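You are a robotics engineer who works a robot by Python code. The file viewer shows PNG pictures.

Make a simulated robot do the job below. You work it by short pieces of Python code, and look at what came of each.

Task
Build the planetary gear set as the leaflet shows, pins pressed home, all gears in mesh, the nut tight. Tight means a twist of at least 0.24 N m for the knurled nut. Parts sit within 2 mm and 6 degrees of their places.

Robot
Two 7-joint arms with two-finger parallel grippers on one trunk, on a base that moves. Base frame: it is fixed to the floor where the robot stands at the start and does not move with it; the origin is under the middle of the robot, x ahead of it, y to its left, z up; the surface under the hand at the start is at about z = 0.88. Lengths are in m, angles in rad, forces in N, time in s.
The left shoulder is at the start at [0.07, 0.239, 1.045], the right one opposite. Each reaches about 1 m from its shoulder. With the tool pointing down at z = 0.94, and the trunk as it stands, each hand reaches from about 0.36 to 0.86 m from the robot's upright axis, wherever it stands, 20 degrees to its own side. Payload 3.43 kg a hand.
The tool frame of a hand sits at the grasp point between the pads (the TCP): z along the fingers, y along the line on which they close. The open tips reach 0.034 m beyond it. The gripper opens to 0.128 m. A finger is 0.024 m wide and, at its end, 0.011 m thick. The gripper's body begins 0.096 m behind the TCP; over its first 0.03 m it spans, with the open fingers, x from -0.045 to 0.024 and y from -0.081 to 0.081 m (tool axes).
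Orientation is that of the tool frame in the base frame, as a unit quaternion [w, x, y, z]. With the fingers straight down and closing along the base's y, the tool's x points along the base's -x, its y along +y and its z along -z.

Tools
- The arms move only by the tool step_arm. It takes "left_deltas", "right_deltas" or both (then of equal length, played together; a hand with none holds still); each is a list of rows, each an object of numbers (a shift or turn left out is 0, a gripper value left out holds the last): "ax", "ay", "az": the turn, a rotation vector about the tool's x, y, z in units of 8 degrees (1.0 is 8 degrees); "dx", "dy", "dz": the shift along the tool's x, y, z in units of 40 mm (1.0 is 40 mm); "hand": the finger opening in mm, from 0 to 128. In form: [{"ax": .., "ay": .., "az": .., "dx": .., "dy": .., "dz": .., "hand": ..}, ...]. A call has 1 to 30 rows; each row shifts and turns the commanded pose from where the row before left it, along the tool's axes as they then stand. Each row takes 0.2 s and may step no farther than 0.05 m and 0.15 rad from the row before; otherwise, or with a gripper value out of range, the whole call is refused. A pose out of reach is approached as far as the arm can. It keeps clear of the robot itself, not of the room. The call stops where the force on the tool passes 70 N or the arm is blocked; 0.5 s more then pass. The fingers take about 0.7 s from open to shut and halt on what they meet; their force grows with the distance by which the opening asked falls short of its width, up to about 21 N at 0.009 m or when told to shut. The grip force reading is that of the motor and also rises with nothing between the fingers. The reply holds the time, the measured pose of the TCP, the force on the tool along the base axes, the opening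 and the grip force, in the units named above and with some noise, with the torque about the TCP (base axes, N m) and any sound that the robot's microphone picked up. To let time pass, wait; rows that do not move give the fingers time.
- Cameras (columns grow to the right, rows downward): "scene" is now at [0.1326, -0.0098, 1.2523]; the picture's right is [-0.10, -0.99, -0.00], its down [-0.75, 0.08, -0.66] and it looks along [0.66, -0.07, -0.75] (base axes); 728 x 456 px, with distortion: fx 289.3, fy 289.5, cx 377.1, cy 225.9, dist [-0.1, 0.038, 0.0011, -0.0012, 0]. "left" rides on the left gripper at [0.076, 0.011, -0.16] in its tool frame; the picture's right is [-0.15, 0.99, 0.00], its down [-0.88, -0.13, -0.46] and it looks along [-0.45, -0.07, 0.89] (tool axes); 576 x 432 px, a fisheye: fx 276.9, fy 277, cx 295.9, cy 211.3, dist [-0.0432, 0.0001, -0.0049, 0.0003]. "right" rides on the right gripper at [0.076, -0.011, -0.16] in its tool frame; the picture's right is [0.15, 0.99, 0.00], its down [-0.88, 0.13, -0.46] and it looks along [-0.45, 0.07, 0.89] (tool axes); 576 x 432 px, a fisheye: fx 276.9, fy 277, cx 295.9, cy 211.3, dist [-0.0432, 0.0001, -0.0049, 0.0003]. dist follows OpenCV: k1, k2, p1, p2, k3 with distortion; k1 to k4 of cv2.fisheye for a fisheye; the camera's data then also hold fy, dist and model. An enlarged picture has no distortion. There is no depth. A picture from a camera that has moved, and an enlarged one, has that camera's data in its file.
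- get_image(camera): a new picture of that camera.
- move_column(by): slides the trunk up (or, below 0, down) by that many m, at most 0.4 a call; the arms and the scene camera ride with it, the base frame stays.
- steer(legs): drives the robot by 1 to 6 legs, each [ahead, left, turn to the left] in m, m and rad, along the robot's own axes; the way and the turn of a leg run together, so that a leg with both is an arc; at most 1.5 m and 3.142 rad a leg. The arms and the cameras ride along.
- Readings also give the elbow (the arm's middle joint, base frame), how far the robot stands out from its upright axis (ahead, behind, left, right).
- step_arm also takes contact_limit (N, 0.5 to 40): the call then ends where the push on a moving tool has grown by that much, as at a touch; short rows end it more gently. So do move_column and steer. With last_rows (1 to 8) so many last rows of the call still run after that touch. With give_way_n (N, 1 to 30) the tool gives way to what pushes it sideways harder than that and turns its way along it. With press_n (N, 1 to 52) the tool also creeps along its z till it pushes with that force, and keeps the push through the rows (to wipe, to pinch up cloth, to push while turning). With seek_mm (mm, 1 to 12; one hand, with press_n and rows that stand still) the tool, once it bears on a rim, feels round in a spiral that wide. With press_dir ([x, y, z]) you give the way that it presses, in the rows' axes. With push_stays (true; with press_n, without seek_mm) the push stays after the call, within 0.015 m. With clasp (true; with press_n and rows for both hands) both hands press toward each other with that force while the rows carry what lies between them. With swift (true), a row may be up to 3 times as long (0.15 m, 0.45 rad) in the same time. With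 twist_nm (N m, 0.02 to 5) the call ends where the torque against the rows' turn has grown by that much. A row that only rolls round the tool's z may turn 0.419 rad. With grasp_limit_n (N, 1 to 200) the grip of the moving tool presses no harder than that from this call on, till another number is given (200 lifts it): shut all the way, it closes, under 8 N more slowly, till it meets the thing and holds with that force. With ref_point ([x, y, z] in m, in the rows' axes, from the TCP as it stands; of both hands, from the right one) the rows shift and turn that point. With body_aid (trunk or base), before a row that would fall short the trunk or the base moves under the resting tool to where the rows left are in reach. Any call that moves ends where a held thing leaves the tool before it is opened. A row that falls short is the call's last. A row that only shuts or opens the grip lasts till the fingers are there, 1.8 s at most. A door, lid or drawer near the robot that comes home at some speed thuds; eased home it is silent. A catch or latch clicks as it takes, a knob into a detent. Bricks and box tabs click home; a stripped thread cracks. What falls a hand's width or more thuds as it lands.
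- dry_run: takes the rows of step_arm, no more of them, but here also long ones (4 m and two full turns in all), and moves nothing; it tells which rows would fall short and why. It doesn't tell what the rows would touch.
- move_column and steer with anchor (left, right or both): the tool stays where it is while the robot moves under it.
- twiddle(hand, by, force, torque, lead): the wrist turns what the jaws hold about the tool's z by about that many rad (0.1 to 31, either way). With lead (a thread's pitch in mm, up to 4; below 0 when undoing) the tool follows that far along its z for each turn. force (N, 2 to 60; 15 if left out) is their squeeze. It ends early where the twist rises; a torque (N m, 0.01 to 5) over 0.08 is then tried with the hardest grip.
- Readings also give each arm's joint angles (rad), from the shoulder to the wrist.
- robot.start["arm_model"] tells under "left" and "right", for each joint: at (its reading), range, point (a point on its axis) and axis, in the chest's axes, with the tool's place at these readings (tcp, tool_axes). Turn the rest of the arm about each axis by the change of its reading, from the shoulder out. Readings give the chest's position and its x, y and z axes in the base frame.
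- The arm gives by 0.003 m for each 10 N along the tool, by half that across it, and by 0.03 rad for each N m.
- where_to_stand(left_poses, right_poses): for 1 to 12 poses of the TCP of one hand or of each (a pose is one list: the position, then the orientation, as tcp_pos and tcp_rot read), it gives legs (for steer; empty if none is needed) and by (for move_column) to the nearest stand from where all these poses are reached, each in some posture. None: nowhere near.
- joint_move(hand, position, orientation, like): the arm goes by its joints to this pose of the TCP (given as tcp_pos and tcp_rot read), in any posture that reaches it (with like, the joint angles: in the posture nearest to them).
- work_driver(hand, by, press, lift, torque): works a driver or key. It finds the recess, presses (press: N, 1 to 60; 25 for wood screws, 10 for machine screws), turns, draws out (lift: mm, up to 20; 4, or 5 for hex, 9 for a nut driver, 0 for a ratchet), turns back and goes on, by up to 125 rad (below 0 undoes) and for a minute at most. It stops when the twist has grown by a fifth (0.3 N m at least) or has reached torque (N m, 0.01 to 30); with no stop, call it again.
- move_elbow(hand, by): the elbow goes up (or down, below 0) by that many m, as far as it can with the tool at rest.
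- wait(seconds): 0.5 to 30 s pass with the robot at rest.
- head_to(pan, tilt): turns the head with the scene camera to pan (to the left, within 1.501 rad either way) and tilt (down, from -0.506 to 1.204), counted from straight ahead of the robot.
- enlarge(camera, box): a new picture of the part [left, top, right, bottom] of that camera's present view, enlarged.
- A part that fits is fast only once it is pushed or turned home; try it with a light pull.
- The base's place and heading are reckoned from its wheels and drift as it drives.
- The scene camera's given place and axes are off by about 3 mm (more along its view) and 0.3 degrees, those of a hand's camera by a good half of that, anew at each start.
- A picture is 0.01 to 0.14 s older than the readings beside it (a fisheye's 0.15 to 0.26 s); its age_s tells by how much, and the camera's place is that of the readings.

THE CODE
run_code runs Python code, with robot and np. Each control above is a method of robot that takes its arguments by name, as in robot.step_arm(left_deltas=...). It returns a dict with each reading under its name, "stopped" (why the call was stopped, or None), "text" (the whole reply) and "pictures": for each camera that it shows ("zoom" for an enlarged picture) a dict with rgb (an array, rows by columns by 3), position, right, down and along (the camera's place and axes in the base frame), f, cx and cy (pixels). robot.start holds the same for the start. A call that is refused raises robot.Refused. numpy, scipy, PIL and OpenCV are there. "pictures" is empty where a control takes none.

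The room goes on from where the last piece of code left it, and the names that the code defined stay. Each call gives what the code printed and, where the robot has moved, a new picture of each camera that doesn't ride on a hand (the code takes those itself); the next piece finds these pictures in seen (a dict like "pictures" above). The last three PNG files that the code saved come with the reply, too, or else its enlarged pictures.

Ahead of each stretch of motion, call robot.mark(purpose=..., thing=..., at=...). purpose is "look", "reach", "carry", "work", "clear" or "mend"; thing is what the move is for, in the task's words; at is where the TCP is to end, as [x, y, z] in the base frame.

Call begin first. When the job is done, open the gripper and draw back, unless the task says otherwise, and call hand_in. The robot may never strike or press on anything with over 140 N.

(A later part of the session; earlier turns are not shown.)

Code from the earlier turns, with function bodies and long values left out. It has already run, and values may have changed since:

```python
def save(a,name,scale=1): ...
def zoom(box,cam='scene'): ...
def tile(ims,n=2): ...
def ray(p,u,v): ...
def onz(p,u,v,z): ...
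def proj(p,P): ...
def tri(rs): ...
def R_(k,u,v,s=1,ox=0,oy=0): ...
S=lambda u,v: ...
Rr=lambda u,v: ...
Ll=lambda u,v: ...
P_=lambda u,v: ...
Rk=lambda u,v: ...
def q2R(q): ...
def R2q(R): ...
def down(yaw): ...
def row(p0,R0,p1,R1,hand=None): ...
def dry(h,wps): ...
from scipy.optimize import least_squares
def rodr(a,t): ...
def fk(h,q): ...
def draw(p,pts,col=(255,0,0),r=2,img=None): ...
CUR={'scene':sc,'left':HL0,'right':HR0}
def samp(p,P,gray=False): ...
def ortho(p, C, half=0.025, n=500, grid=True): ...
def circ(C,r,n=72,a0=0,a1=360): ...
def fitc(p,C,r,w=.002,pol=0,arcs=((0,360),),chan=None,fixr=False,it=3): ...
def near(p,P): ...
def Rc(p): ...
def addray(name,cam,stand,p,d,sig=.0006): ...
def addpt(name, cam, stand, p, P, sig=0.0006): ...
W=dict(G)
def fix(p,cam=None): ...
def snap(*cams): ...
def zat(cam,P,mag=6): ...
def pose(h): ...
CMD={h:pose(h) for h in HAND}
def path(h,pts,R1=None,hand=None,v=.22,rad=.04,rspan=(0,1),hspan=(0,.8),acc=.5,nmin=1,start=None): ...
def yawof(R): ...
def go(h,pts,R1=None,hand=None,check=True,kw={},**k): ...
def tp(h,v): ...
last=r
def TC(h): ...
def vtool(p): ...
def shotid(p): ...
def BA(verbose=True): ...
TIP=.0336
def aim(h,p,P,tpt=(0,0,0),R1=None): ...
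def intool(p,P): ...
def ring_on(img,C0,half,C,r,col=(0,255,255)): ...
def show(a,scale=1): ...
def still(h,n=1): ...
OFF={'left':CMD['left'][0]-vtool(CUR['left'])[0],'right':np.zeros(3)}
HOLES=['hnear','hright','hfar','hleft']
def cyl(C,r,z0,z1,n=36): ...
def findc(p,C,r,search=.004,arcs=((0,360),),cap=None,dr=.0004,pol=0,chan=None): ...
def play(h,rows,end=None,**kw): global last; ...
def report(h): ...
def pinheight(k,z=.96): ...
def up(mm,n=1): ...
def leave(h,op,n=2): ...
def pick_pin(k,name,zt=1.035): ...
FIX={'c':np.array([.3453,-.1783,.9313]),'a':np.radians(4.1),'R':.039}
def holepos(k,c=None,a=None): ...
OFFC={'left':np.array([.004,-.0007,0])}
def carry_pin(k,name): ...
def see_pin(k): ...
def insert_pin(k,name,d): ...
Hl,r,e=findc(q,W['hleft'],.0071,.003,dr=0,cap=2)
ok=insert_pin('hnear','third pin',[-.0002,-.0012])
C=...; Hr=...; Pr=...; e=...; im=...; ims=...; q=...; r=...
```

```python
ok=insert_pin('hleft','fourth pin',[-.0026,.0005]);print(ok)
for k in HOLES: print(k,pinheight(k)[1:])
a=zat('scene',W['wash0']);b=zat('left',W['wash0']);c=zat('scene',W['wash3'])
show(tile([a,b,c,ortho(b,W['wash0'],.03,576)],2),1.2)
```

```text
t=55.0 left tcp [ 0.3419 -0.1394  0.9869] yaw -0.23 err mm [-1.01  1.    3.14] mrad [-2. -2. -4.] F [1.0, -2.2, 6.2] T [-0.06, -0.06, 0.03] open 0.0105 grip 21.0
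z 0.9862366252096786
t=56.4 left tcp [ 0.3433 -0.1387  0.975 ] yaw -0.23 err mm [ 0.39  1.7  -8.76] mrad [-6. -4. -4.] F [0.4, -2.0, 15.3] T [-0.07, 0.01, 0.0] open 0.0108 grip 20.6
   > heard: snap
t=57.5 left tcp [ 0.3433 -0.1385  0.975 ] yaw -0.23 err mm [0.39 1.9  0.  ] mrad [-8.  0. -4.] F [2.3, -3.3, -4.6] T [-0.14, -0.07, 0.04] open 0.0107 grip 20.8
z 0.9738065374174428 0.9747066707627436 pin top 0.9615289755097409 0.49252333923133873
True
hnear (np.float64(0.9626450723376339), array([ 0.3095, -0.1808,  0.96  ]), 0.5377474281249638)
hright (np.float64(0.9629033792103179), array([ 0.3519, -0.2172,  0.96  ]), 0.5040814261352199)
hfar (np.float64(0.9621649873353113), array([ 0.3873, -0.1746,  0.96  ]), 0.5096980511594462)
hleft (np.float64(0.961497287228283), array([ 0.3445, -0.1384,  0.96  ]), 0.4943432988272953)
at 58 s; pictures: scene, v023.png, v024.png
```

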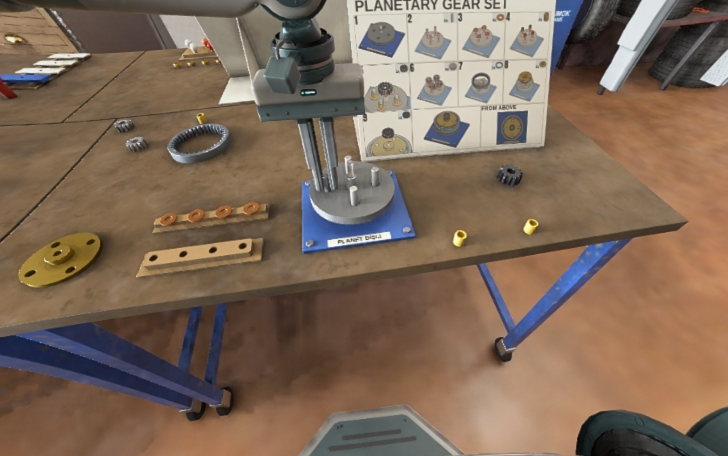

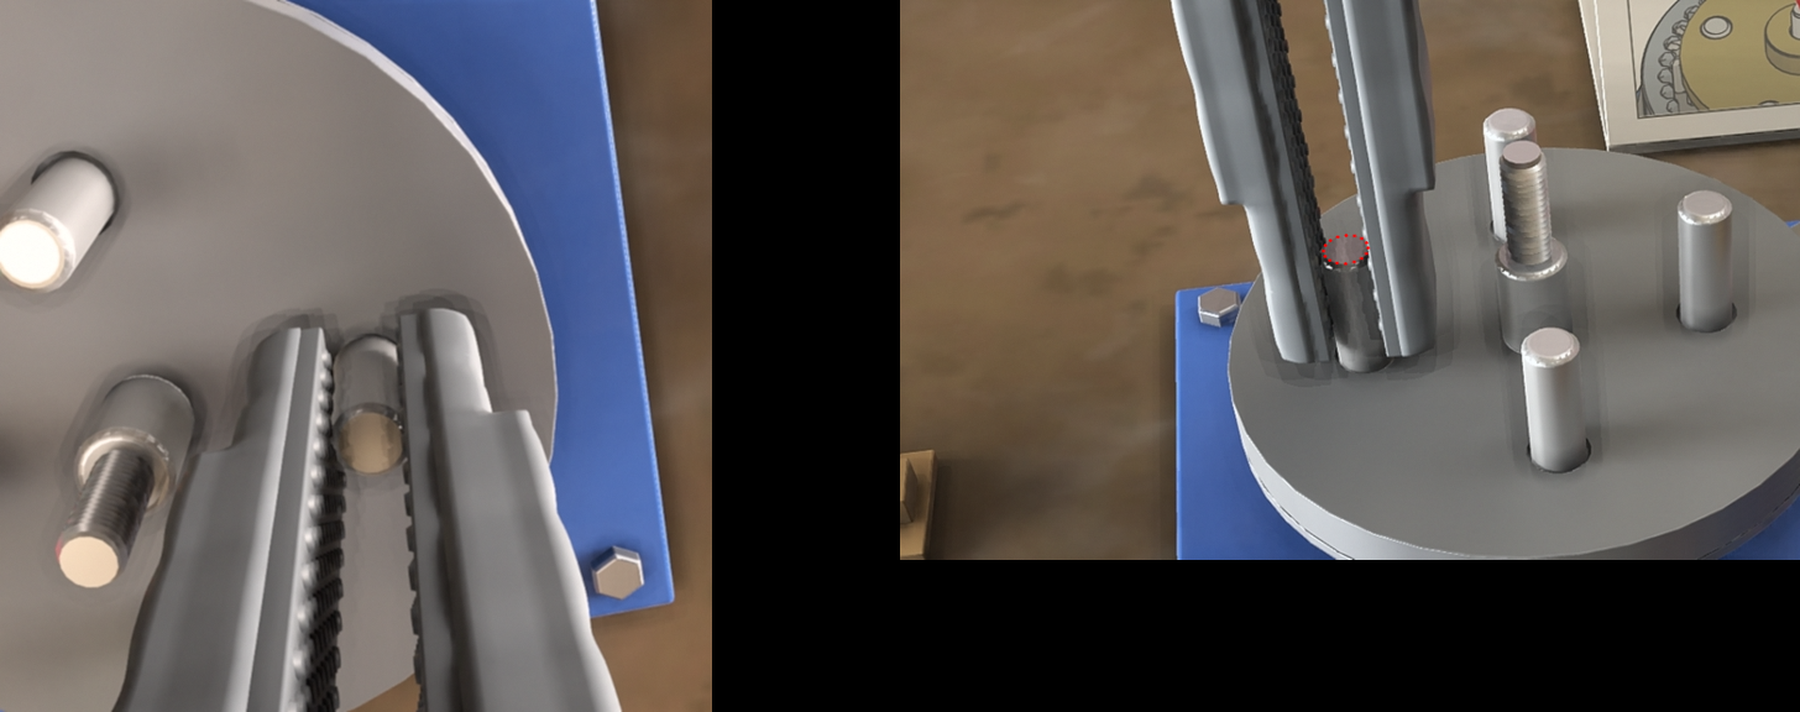

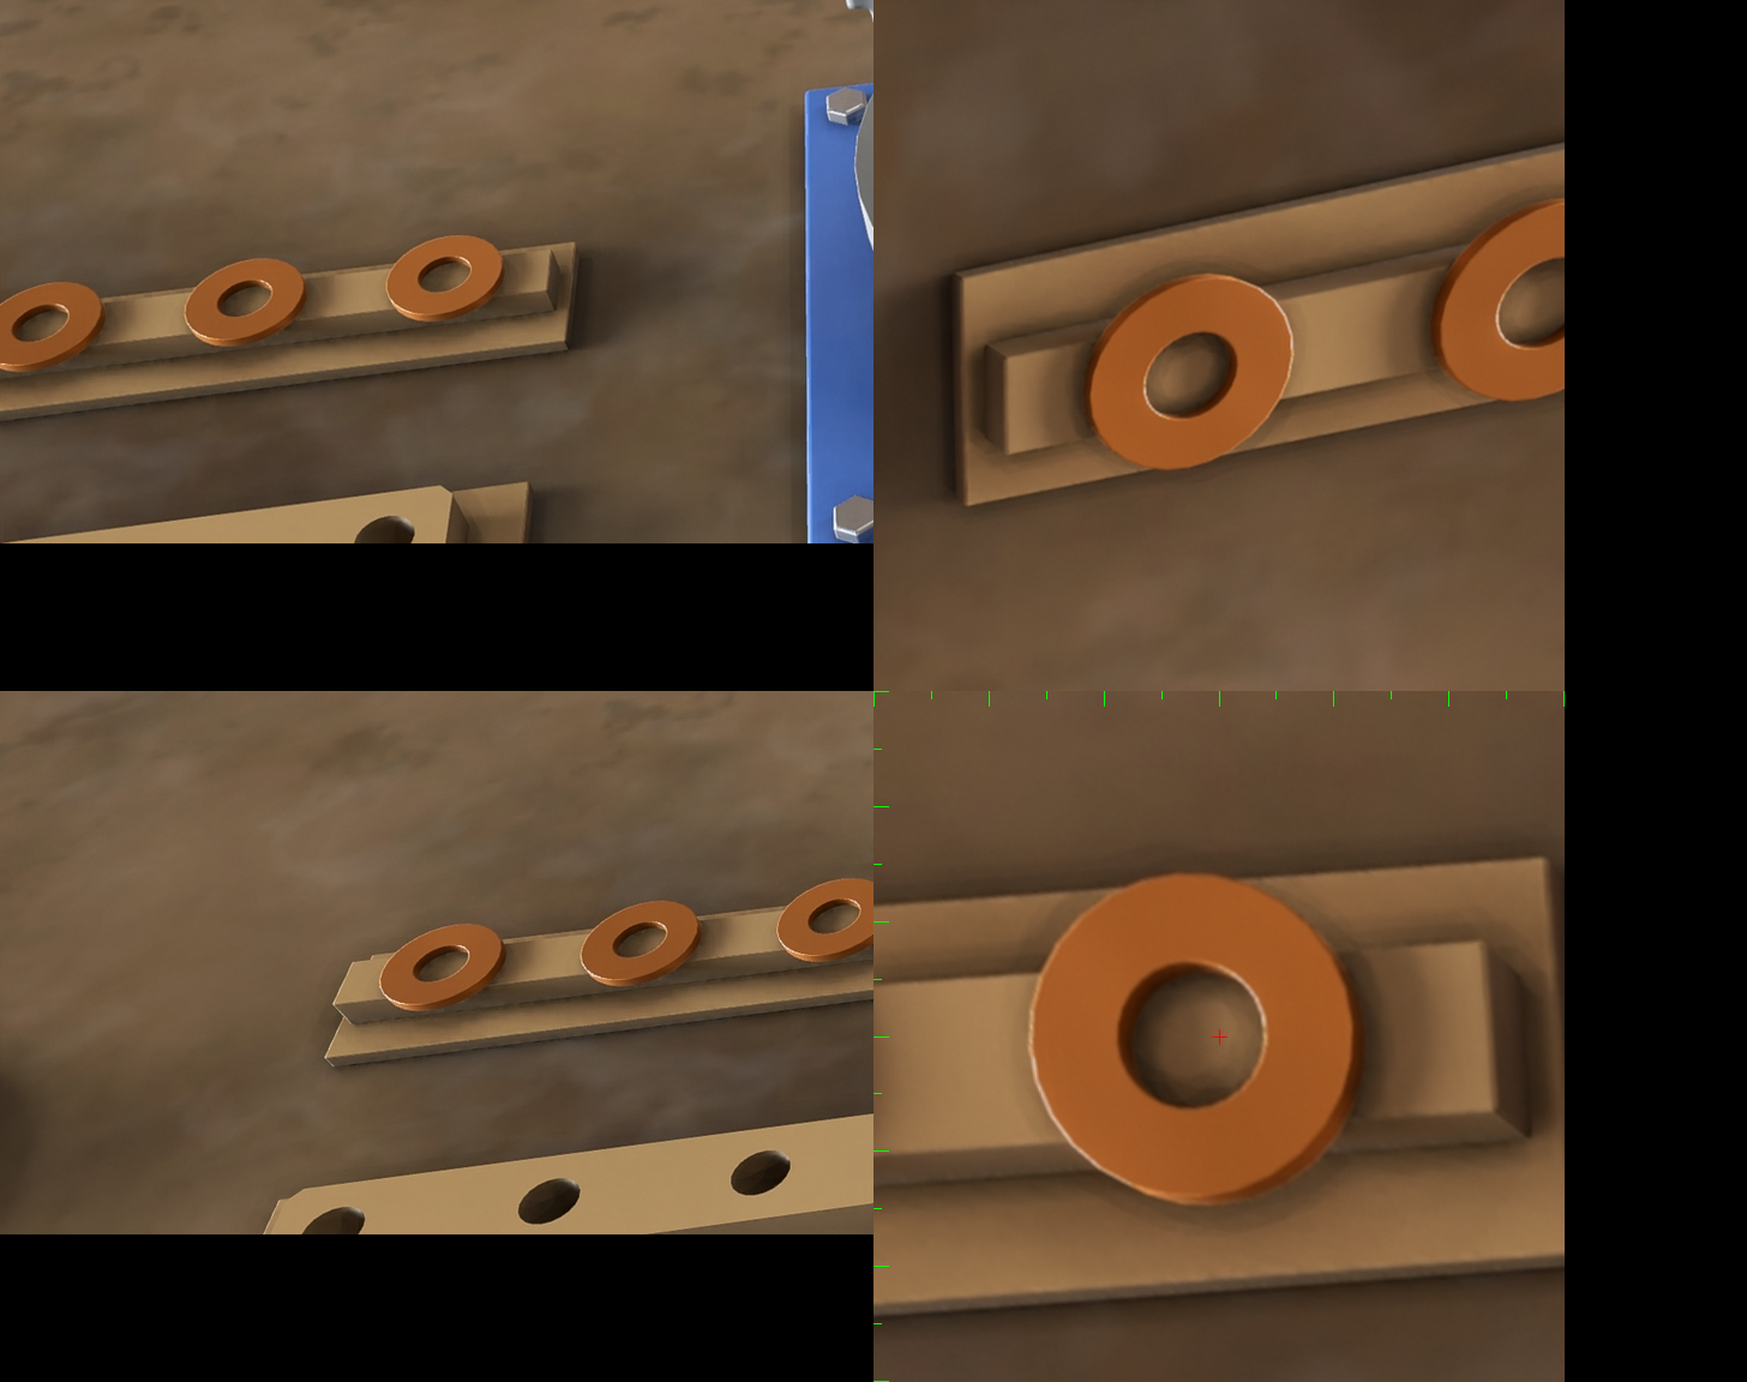

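```python
def chk(h,rows):
    t=robot.dry_run(**{h+'_deltas':rows[:30]})['text'];assert 'every row' in t,t
def setoff(h):
    OFF[h]=CMD[h][0]-vtool(CUR[h])[0]
def release(h,op,thing):
    p0=CMD[h][0];robot.mark(purpose='clear',thing=thing,at=[p0[0],p0[1],1.03]);play(h,leave(h,op))
def reach(h,P,yaw,op,name,zt=1.035,hov=.025,via=(),rspan=(.2,.85),hspan=(.25,.8),grip_z=None):
    p0=CMD[h][0];T=np.array(P)+OFF[h]*[1,1,0]
    robot.mark(purpose='reach',thing=name,at=[P[0],P[1],grip_z or P[2]+.02])
    zh=P[2]+TIP+hov
    pts=([[p0[0],p0[1],zt]] if p0[2]<zt-.005 else [])+list(via)+[[T[0],T[1],max(zh+.045,zt-.03)],[T[0],T[1],zh]]
    rows,end=path(h,pts,yaw,hand=op,rad=.035,hspan=hspan,rspan=rspan)
    chk(h,rows);play(h,rows+still(h),end);snap(h,'scene');setoff(h)
def grasp(h,p,C,depth,R1=None,hand=0,tpt=None,kw={}):
    tg=aim(h,p,C,(0,0,TIP-depth) if tpt is None else tpt,R1)
    rows,end=path(h,[tg],R1,v=.1);play(h,rows+[dict(hand=hand)],end,**kw);snap(h,'scene');setoff(h)
def viewfit(p,P,C,r,half=.02,n=400):
    im=ortho(p,P,half,n)
    for x in np.atleast_1d(r): ring_on(im,P,half,C,x)
    return im
release('left',22,'fourth pin')
OFF['left']=np.array([.001,-.0035,0])
reach('left',W['wash0'],94,42,'first washer',grip_z=.9225)
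p=zat('left',W['wash0']);C,r,e=findc(p,W['wash0'],.014,.005,dr=.0004);print(C,r,e,intool(p,C));C2,r2,e2=findc(p,C,.0063,.001);print(C2,r2,e2)
print(last['left_joint angles'])
show(tile([viewfit(p,W['wash0'],C,[r,r2],n=576),p,zat('scene',W['wash0']+[0,0,.01])],2),1.2)
```

```text
t=59.1 left tcp [ 0.3435 -0.1384  0.9752] yaw -0.23 err mm [ 0.59  2.   -1.51] mrad [-6.  0. -4.] F [0.3, 0.8, 0.1] T [0.01, 0.04, -0.02] open 0.0219 grip 0.0
t=64.3 left tcp [0.3529 0.0017 0.9519] yaw 93.81 err mm [-1.03  4.29 -0.49] mrad [-1.6  4.2 -3.3] F [0.4, -1.1, -0.9] T [0.03, 0.02, -0.01] open 0.0419 grip 0.1
[0.3531 0.0019 0.8938] 0.013866666666666668 0.6819816401826128 [-0.0004 -0.      0.0579]
[0.3531 0.0019 0.8938] 0.006233333333333334 0.7841369811449678
[2.22, 0.651, -2.009, 2.046, -1.117, 1.344, -0.276]
at 64 s; pictures: scene, v025.png
```

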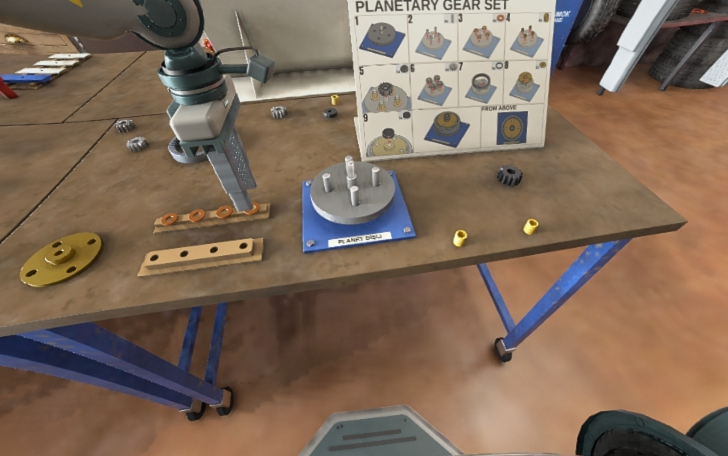

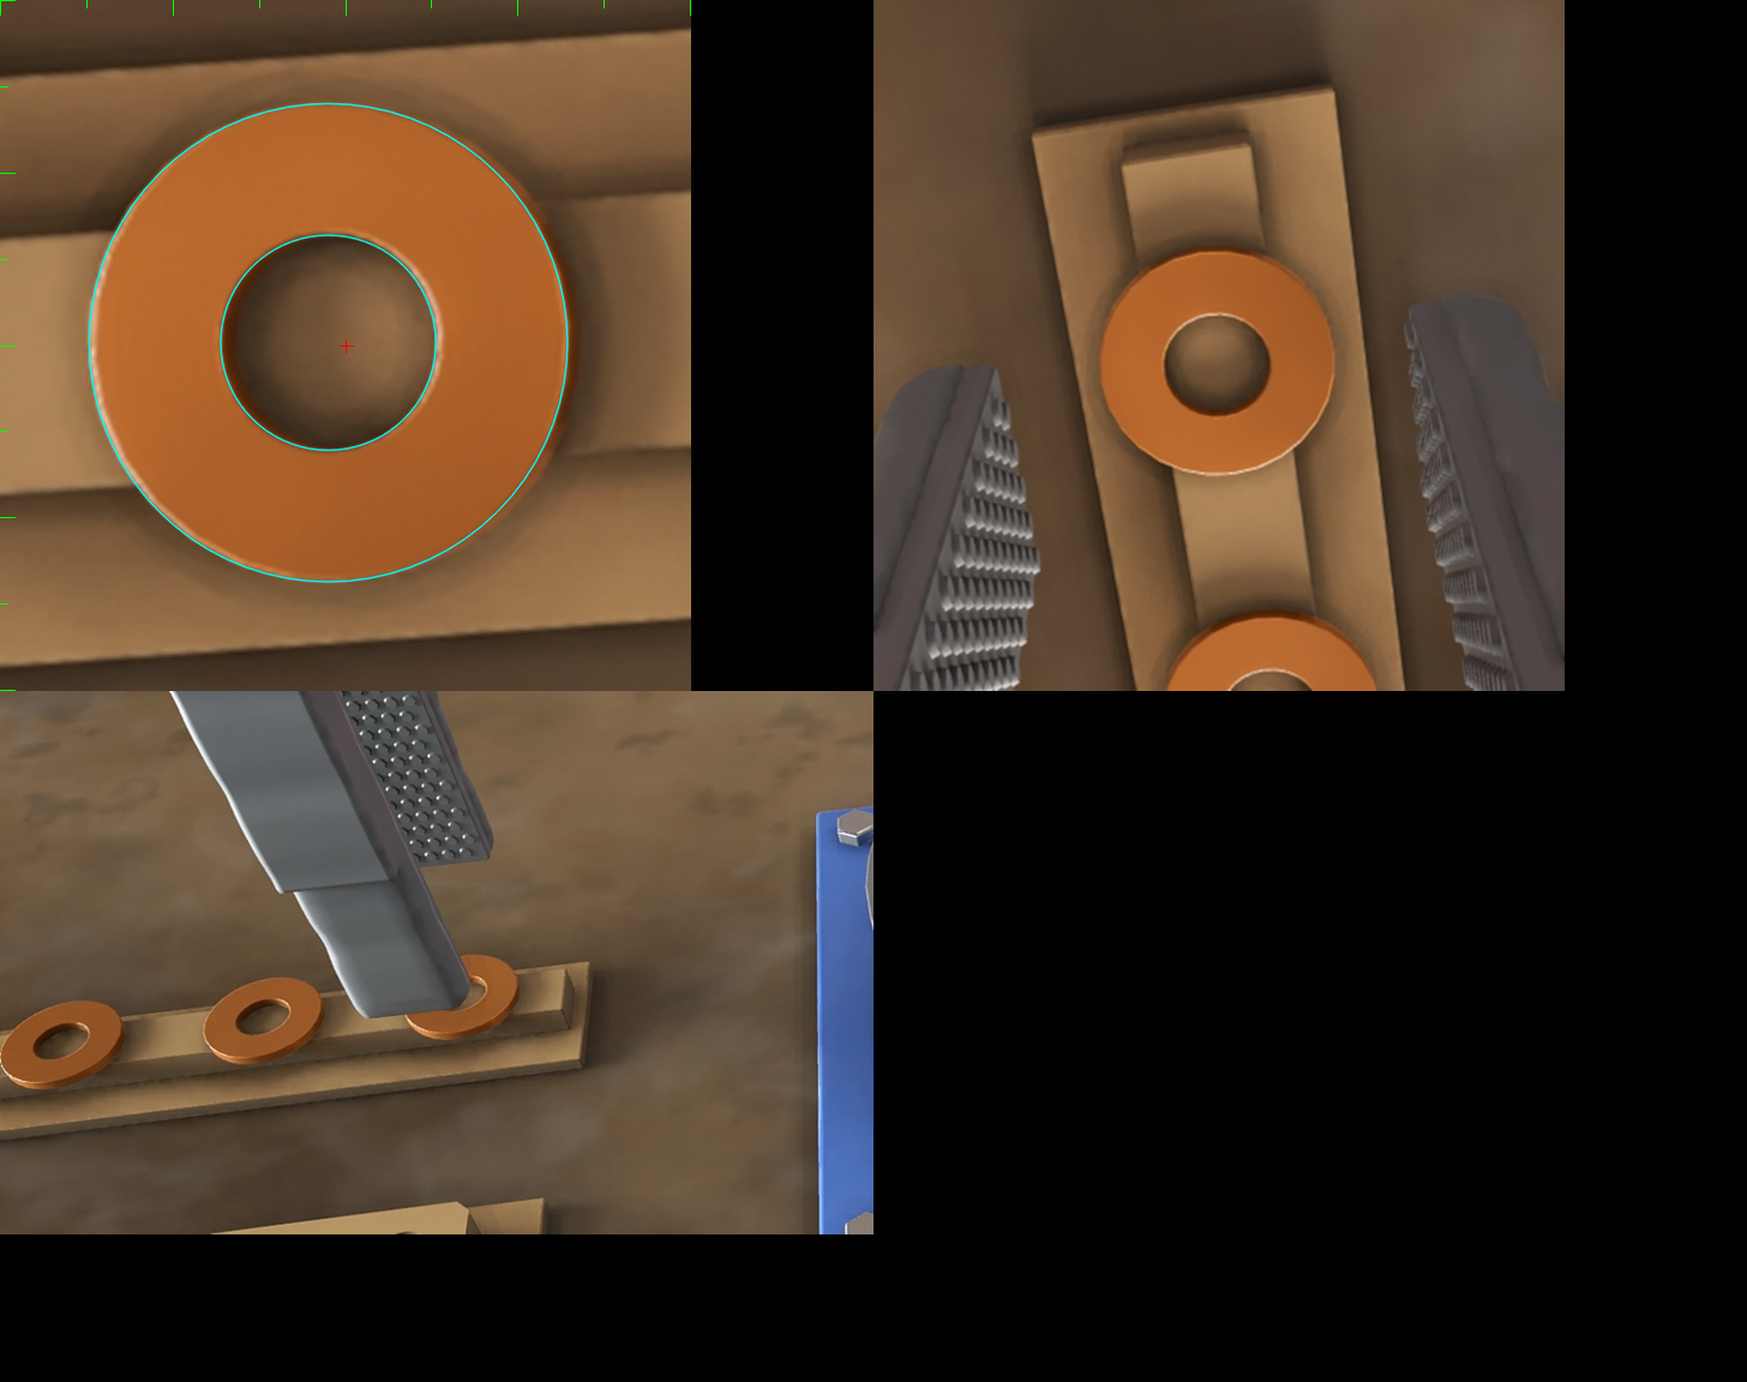

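```python
Cs=[]
for k in ('wash0','wash1','wash2'):
    P=np.array([*W[k][:2],.894]);q=zat('left',P);c,r,e=findc(q,P,.0063,.003);Cs.append(c);print(k,c,r,e)
print(np.linalg.norm(np.diff(Cs,axis=0),axis=1),[np.linalg.norm(W['wash%d'%i]-W['wash%d'%(i+1)]) for i in range(3)])
sp=np.linalg.norm(Cs[1]-Cs[0]);hcam=p['position'][2]-.894;dz=hcam*(.048/sp-1);print('deeper by',dz)
assert abs(dz)<.0025
grasp('left',p,C-[0,0,np.clip(dz,-.001,.001)],.0055)
ZPIN=.9625
def feats():
    return [(k,holepos(k)*[1,1,0]+[0,0,ZPIN],.0048) for k in HOLES]+[('post',np.array([*FIX['c'][:2],.9814]),.004)]
def locate(h,skip=(),search=.004,thr=.56,only=None):
    """shift of the fixture as the hand camera sees it"""
    out=[];ims=[]
    for k,P,r in feats():
        if k in skip or (only and k not in only): continue
        q=zat(h,P);c,rr,e=findc(q,P,r,search,dr=.0002)
        print('  ',k,np.round((c-P)[:2]*1000,2),round(rr*1000,2),round(e,2));ims.append(viewfit(q,P,c,rr,.012,300))
        if e>thr: out.append((P,c,q['position']))
    if not out: return None,ims
    A=[];b=[]
    for P,c,o in out:
        g=(c-o)[:2]/(o[2]-P[2])
        A+=[[1,0,g[0]],[0,1,g[1]]];b+=list((c-P)[:2])
    A.append([0,0,.15]);b.append(0)
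    x=least_squares(lambda x:np.array(A)@x-b,np.zeros(3),loss='soft_l1',f_scale=.0002,x_scale=.001)
    print('  shift mm',np.round(x.x*1000,2),'res',np.round(x.fun*1000,2));return x.x,ims
def carry(h,T,yaw,name,zh,zt=1.04,via=(),at=None,rspan=(.15,.85),v=.22):
    p0=CMD[h][0];Tc=np.array(T)+OFFC[h]*[1,1,0]
    robot.mark(purpose='carry',thing=name,at=[T[0],T[1],at or .97])
    rows,end=path(h,[[p0[0],p0[1],zt-.01]]+list(via)+[[Tc[0],Tc[1],zt],[Tc[0],Tc[1],zh]],yaw,rad=.035,rspan=rspan,v=v)
    chk(h,rows);play(h,rows+still(h),end);snap(h,'scene');OFFC[h]=CMD[h][0]-vtool(CUR[h])[0]
def held(h,zt,r,search=.002,**k):
    T,R=vtool(CUR[h]);Pt=T+R.apply([0,0,zt]);q=zat(h,Pt);C,rr,e=findc(q,Pt,r,search,**k);print('held',C,round(rr*1000,2),round(e,2),intool(q,C));return C,rr,q,Pt
OFFC['left']=np.array([.002,-.002,0])
carry('left',holepos('hright'),94,'first washer',ZPIN+TIP+.008,zt=1.045)
Cw,rr,q,Pt=held('left',TIP-.0055,.0063);im=viewfit(q,Pt,Cw,[rr,.014],.02,300)
sh,ims=locate('left')
print('delta',(holepos('hright')+sh-Cw)[:2]*1000)
show(tile([im]+ims,6));show(tile([zat('left',Pt,4),zat('scene',Pt)],2),1.25)
```

```text
wash0 [0.3531 0.0018 0.894 ] 0.006233333333333334 0.799892947226038
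wash1 [0.3498 0.0494 0.894 ] 0.006233333333333334 0.7945798381056466
wash2 [0.3464 0.097  0.894 ] 0.006233333333333334 0.7810324860714297
[0.0477 0.0477] [np.float64(0.04817453579286044), np.float64(0.04787886787364811), np.float64(0.04823471106944555)]
deeper by 0.0011641984939157726
t=66.0 left tcp [0.3526 0.0009 0.9213] yaw 94.05 err mm [-1.16  3.07 -0.26] mrad [-1.5  1.4  0.9] F [-0.1, 0.5, 0.2] T [-0.01, 0.01, 0.05] open 0.0269 grip 20.7
t=69.0 left tcp [ 0.3495 -0.2162  1.0053] yaw 94.05 err mm [-0.59  3.    1.2 ] mrad [-1.5  1.4  0.9] F [0.6, -1.2, 0.2] T [0.0, -0.01, -0.01] open 0.0269 grip 20.7
held [ 0.35   -0.2168  0.9766] 6.1 0.71 [-0.0005  0.      0.0281]
   hnear [ 0.36 -1.2 ] 4.6 0.15
   hright [2.56 3.04] 4.6 0.49
   hfar [-3.84  3.84] 4.63 0.39
   hleft [0.48 2.24] 5.0 0.57
   post [1.16 2.56] 4.0 0.69
  shift mm [ 0.82  2.77 -0.52] res [ 0.34  0.13 -0.34 -0.13 -0.08]
delta [-1.0562  2.3602]
at 69 s; pictures: scene, v026.png, v027.png
```

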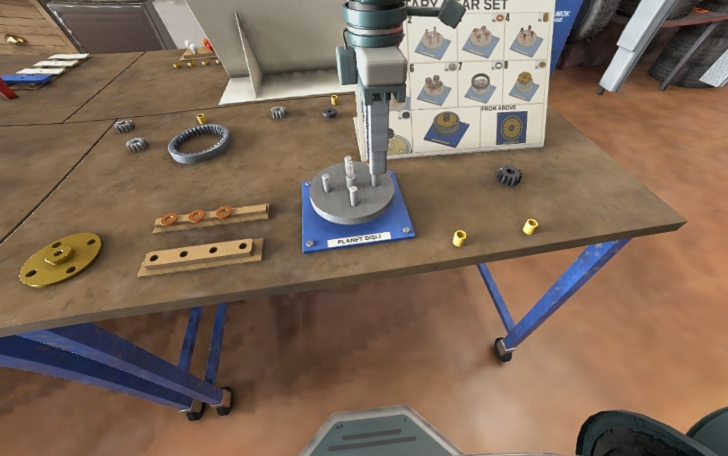

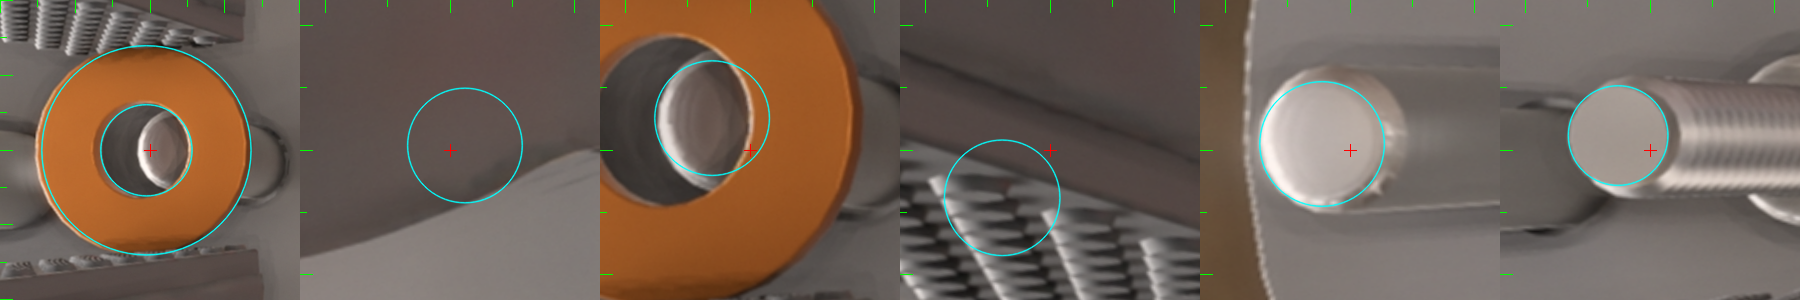

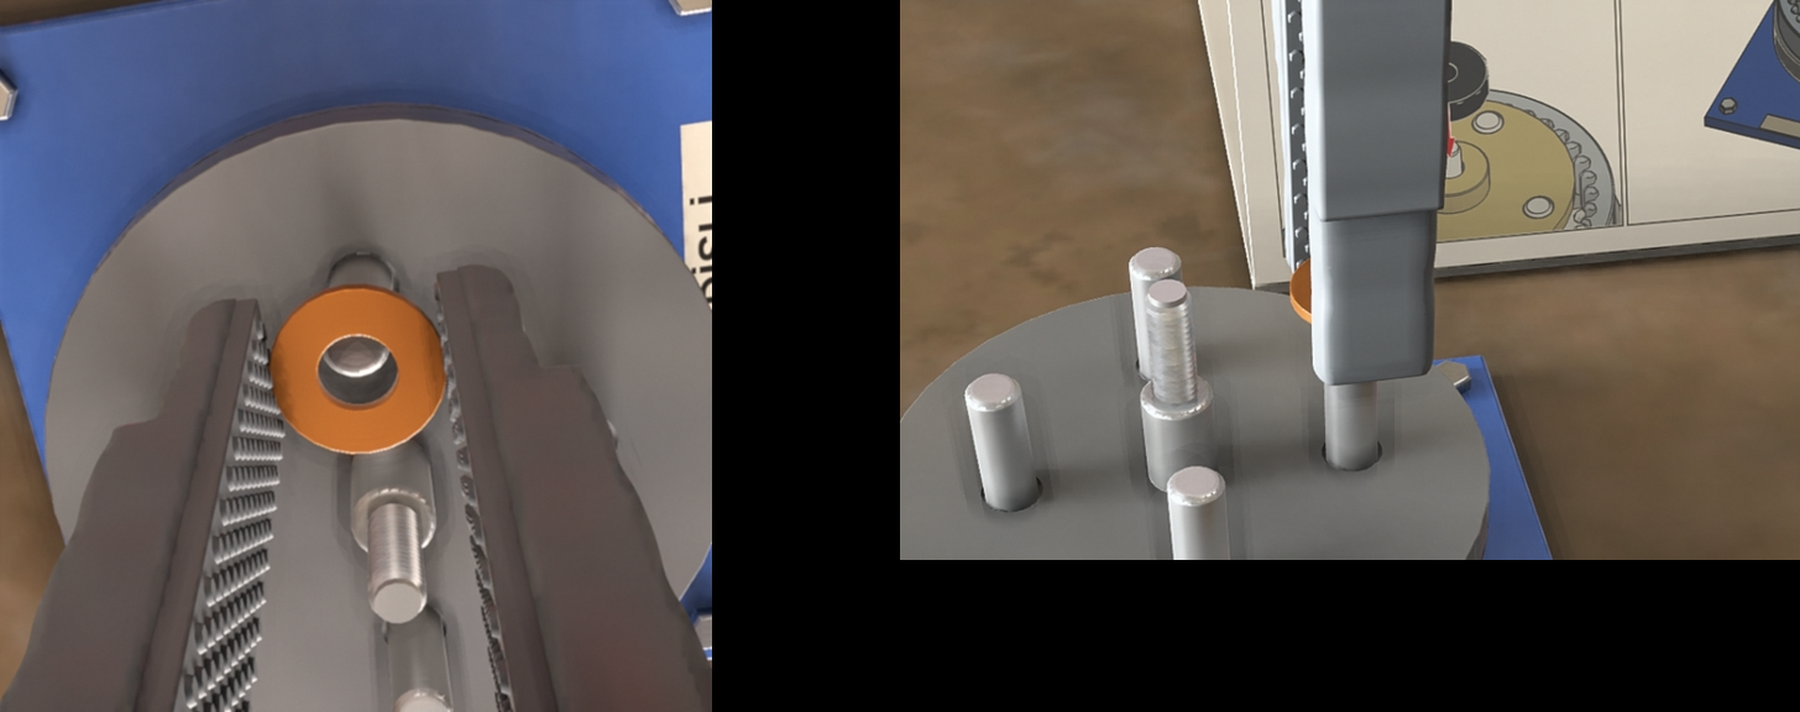

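```python
def carrier_angle(cam='scene',thr=.45,update=True,vis=False):
    A=[];b=[];ims=[]
    for k,P,r in feats():
        q=zat(cam,P);c,rr,e=findc(q,P,r,.005,dr=0);print('  ',k,np.round((c-P)[:2]*1000,2),round(e,2));ims.append(viewfit(q,P,c,rr,.012,300))
        if e>thr:
            g=P-FIX['c'];A+=[[1,0,-g[1]],[0,1,g[0]]];b+=list((c-P)[:2])
    x=least_squares(lambda x:np.array(A)@x-b,np.zeros(3),loss='soft_l1',f_scale=.0002,x_scale=[.001,.001,.02])
    print('  shift',np.round(x.x[:2]*1000,2),'angle',np.degrees(FIX['a']+x.x[2]),np.round(x.fun*1000,2))
    if update: FIX['a']+=x.x[2]
    if vis: show(tile(ims,5))
    return x.x
carrier_angle(vis=True)
def locate(h,skip=(),search=.004,thr=.55,only=None,extra=()):
    """shift of the fixture as the hand camera sees it"""
    out=[];ims=[]
    for k,P,r in feats():
        if k in skip or (only and k not in only): continue
        q=zat(h,P);c,rr,e=findc(q,P,r,search,dr=0)
        print('  ',k,np.round((c-P)[:2]*1000,2),round(e,2));ims.append(viewfit(q,P,c,rr,.012,300))
        if e>thr: out.append((P,c,q['position']))
    if not out: return None,ims
    A=[];b=[]
    for P,c,o in out:
        g=(c-o)[:2]/(o[2]-P[2]);w=P-FIX['c']
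        A+=[[1,0,g[0],-w[1]],[0,1,g[1],w[0]]];b+=list((c-P)[:2])
    A+=[[0,0,.15,0],[0,0,0,.015]];b+=[0,0]
    x=least_squares(lambda x:np.array(A)@x-b,np.zeros(4),loss='soft_l1',f_scale=.0002,x_scale=[.001,.001,.001,.02])
    print('  shift mm',np.round(x.x[:3]*1000,2),'angle',round(np.degrees(FIX['a']+x.x[3]),2),'res',np.round(x.fun*1000,2));FIX['a']+=x.x[3];return x.x[:3],ims
sh,ims=locate('left',thr=.5,only=('hleft','post'))
P=holepos('hright')*[1,1,0]+[0,0,ZPIN];q=zat('left',P)
Cw2,rr,q2,Pt=held('left',TIP-.006,.014,dr=.0002,chan=[1,0,-1],pol=-1)
print('delta',(P+sh-Cw2)[:2]*1000)
show(tile([viewfit(q,P,P+sh,[.0048,.006],.012,600),viewfit(q2,Pt,Cw2,[rr,.0063],.02,600)]))
```

```text
hnear [0.32 0.4 ] 0.56
   hright [-3.68  4.56] 0.22
   hfar [-0.28  0.2 ] 0.5
   hleft [-1.16  0.72] 0.49
   post [0.76 0.24] 0.67
  shift [0.01 0.36] angle 4.150238117815419 [-0.31 -0.07  0.29  0.2   1.14 -0.36 -0.75  0.12]
   hleft [0.36 2.6 ] 0.55
   post [1.16 2.56] 0.69
  shift mm [1.09 2.44 0.23] angle 5.13 res [ 0.07 -0.03 -0.07  0.03  0.03  0.26]
held [ 0.35   -0.2163  0.9771] 13.93 0.76 [-0.001  -0.0001  0.0276]
delta [-0.1281  1.6147]
at 69 s; pictures: v028.png, v029.png
```

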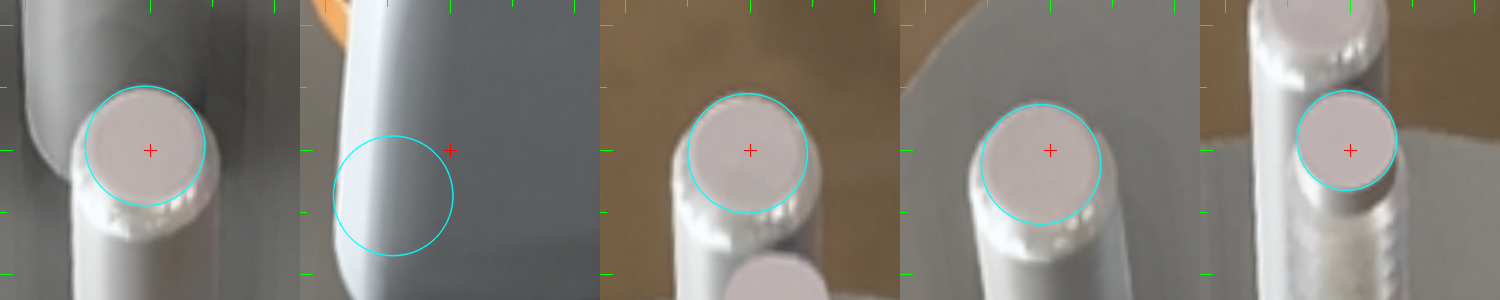

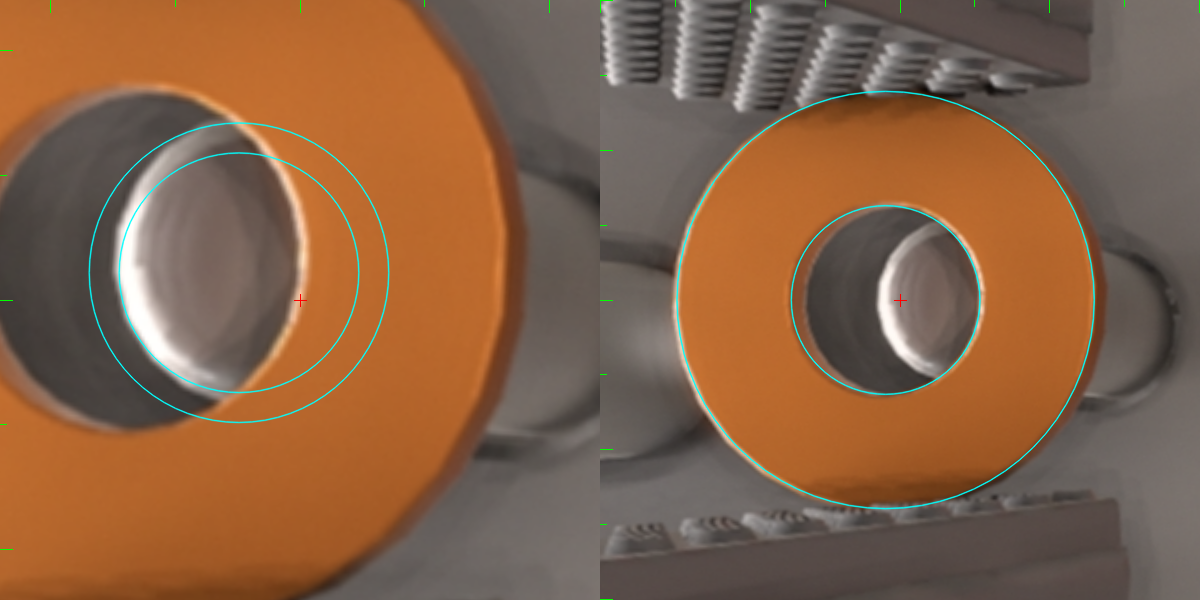

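```python
FIX['a']=np.radians(4.15)
def lower(h,d,z_fast,z_end,limit=4,v=.025,R1=None):
    """d: sideways correction; heights are those of the TCP as the hand camera reads it"""
    c0=CMD[h][0].copy();d=np.array([d[0],d[1],0]);zv=vtool(CUR[h])[0][2]
    r1,e1=path(h,[c0+d+[0,0,z_fast-zv]],R1,v=.025,acc=2)
    r2,e2=path(h,[c0+d+[0,0,z_end-zv]],v=v,acc=5,start=e1)
    play(h,r1+r2,e2,contact_limit=limit);snap(h,'scene');z=vtool(CUR[h])[0][2];print('z',round(z,4))
    if last['stopped']: CMD[h]=(np.array([*CMD[h][0][:2],z]),CMD[h][1])
    return z
z=lower('left',[.0005,.0013],ZPIN+TIP+.001,.9313+TIP+.0003)
show(tile([zat('left',tp('left',[0,0,.03]),5),zat('scene',tp('left',[0,0,.03]))],2),1.25)
```

```text
t=71.7 left tcp [ 0.3473 -0.2155  0.9663] yaw 94.05 err mm [-3.29  2.4   1.65] mrad [-1.5  1.4  0.9] F [-0.5, 0.1, 0.1] T [-0.02, 0.04, 0.01] open 0.0269 grip 20.9
   > stopped in row 9 (left hand): the force on the tool changed by as much as was asked; the commanded pose now lies on the row's line, as far along as the tool got
z 0.9651
at 72 s; pictures: scene, v030.png
```

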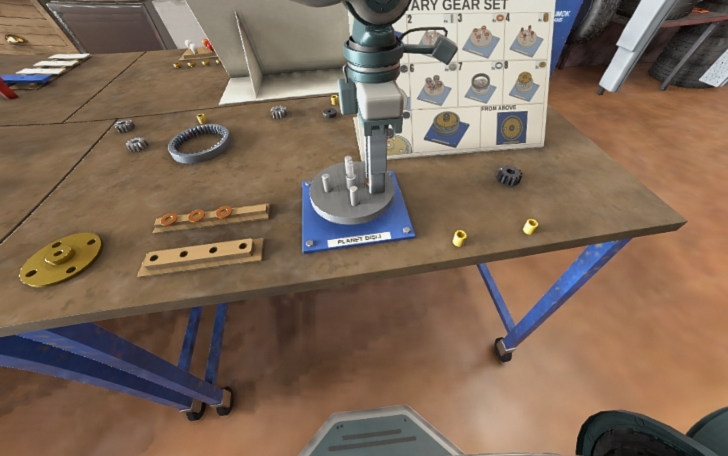

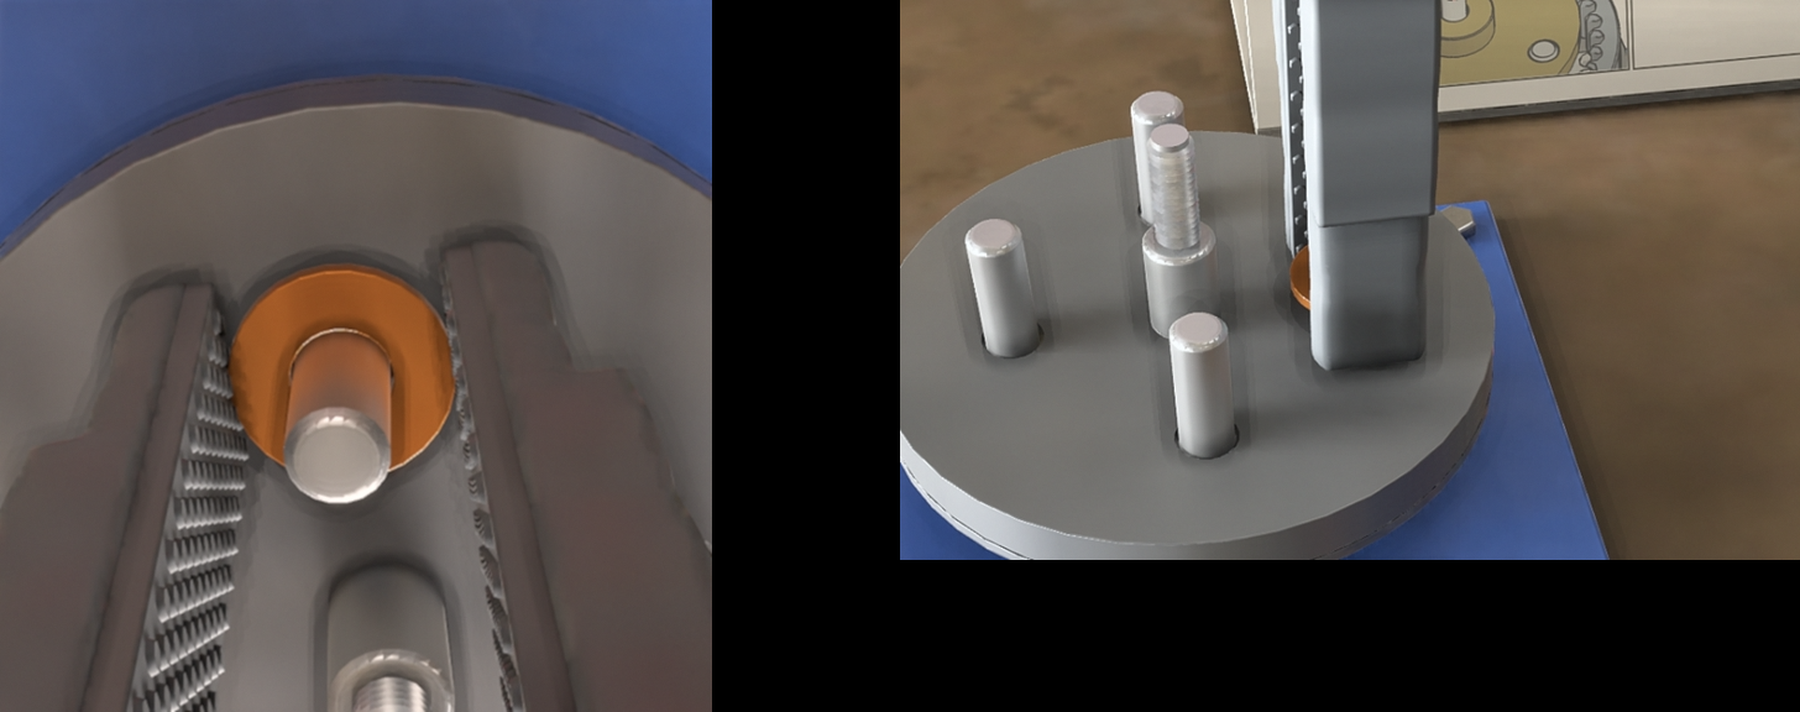

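```python
def pick_washer(k,name):
    h='left';P=np.array([*W[k][:2],.8933]);reach(h,P,94,42,name,grip_z=.9215,zt=1.03)
    p=zat(h,P);C,r,e=findc(p,P,.014,.005,dr=.0003,chan=[1,0,-1],pol=-1);print('washer',C,r,e,intool(p,C));assert e>.55 and abs(r-.014)<.00029
    grasp(h,p,C,.0055);assert .025<last['left_opening']<.029
def pin_arc(h,k,span=55):
    P=holepos(k)*[1,1,0]+[0,0,ZPIN-.0012];q=zat(h,P);v=P-q['position'];a0=np.degrees(np.arctan2(v[1],v[0]))
    c,r,e=findc(q,P,.0059,.004,arcs=((a0-span,a0+span),),dr=0,pol=-1,cap=6);print('  arc',k,np.round((c-P)[:2]*1000,2),round(e,2))
    return c,viewfit(q,P,c,r,.012,300)
def see_washer(k):
    h='left';Cw,rr,q,Pt=held(h,TIP-.006,.01395,dr=.0002,chan=[1,0,-1],pol=-1);im=viewfit(q,Pt,Cw,[rr,.0063],.02,300)
    a=FIX['a'];sh,ims=locate(h,skip=(k,));FIX['a']=a;c,im2=pin_arc(h,k)
    print('delta direct',(c-Cw)[:2]*1000,'by others',None if sh is None else (holepos(k)+sh-Cw)[:2]*1000)
    show(tile([im,im2]+ims,6));show(tile([zat(h,Pt,4),zat('scene',Pt)],2),1.25)
    return (c-Cw)[:2],None if sh is None else (holepos(k)+sh-Cw)[:2]
release('left',35,'first washer')
pick_washer('wash1','second washer')
OFFC['left']=np.array([.002,-.003,0])
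carry('left',holepos('hfar'),49,'second washer',ZPIN+TIP+.006,zt=1.035,via=[[.385,-.10,1.035]])
d1,d2=see_washer('hfar')
```

```text
t=72.2 left tcp [ 0.3475 -0.2154  0.9664] yaw 94.05 err mm [-3.09  2.5   1.3 ] mrad [-0.1  2.8  0.9] F [-0.2, -0.6, -0.9] T [0.01, 0.01, 0.0] open 0.0354 grip 0.1
t=74.9 left tcp [0.3488 0.0497 0.9529] yaw 93.81 err mm [-0.45  4.21  1.  ] mrad [-0.  -0.  -3.3] F [-0.4, 0.0, 0.1] T [-0.03, 0.04, -0.01] open 0.0423 grip 0.1
washer [0.3499 0.0477 0.8933] 0.01375 0.7442774137691913 [ 0.0006 -0.0007  0.058 ]
t=76.5 left tcp [0.3486 0.0467 0.9236] yaw 93.81 err mm [-1.33  1.85  1.57] mrad [ 4.2  1.6 -3.3] F [0.1, 0.2, -0.7] T [0.0, -0.03, 0.01] open 0.0271 grip 21.1
t=79.5 left tcp [ 0.3844 -0.1744  1.0031] yaw 48.93 err mm [-1.8   4.08  1.  ] mrad [ 0.   0.  -1.3] F [0.7, 0.7, 0.8] T [-0.02, -0.02, 0.04] open 0.0271 grip 20.5
held [ 0.3875 -0.1732  0.9757] 13.88 0.75 [-0.0024 -0.0001  0.0276]
   hnear [1.64 0.36] 0.63
   hright [1.48 1.8 ] 0.6
   hleft [0.2  0.36] 0.57
   post [0.8  0.92] 0.53
  shift mm [ 1.17  1.84 -3.32] angle 5.18 res [-0.08  0.05  0.04 -0.07  0.04  0.01 -0.5   0.27]
  arc hfar [0.92 0.36] 0.57
delta direct [-2.3727 -1.9539] by others [-2.1183 -0.4748]
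at 79 s; pictures: scene, v031.png, v032.png
```

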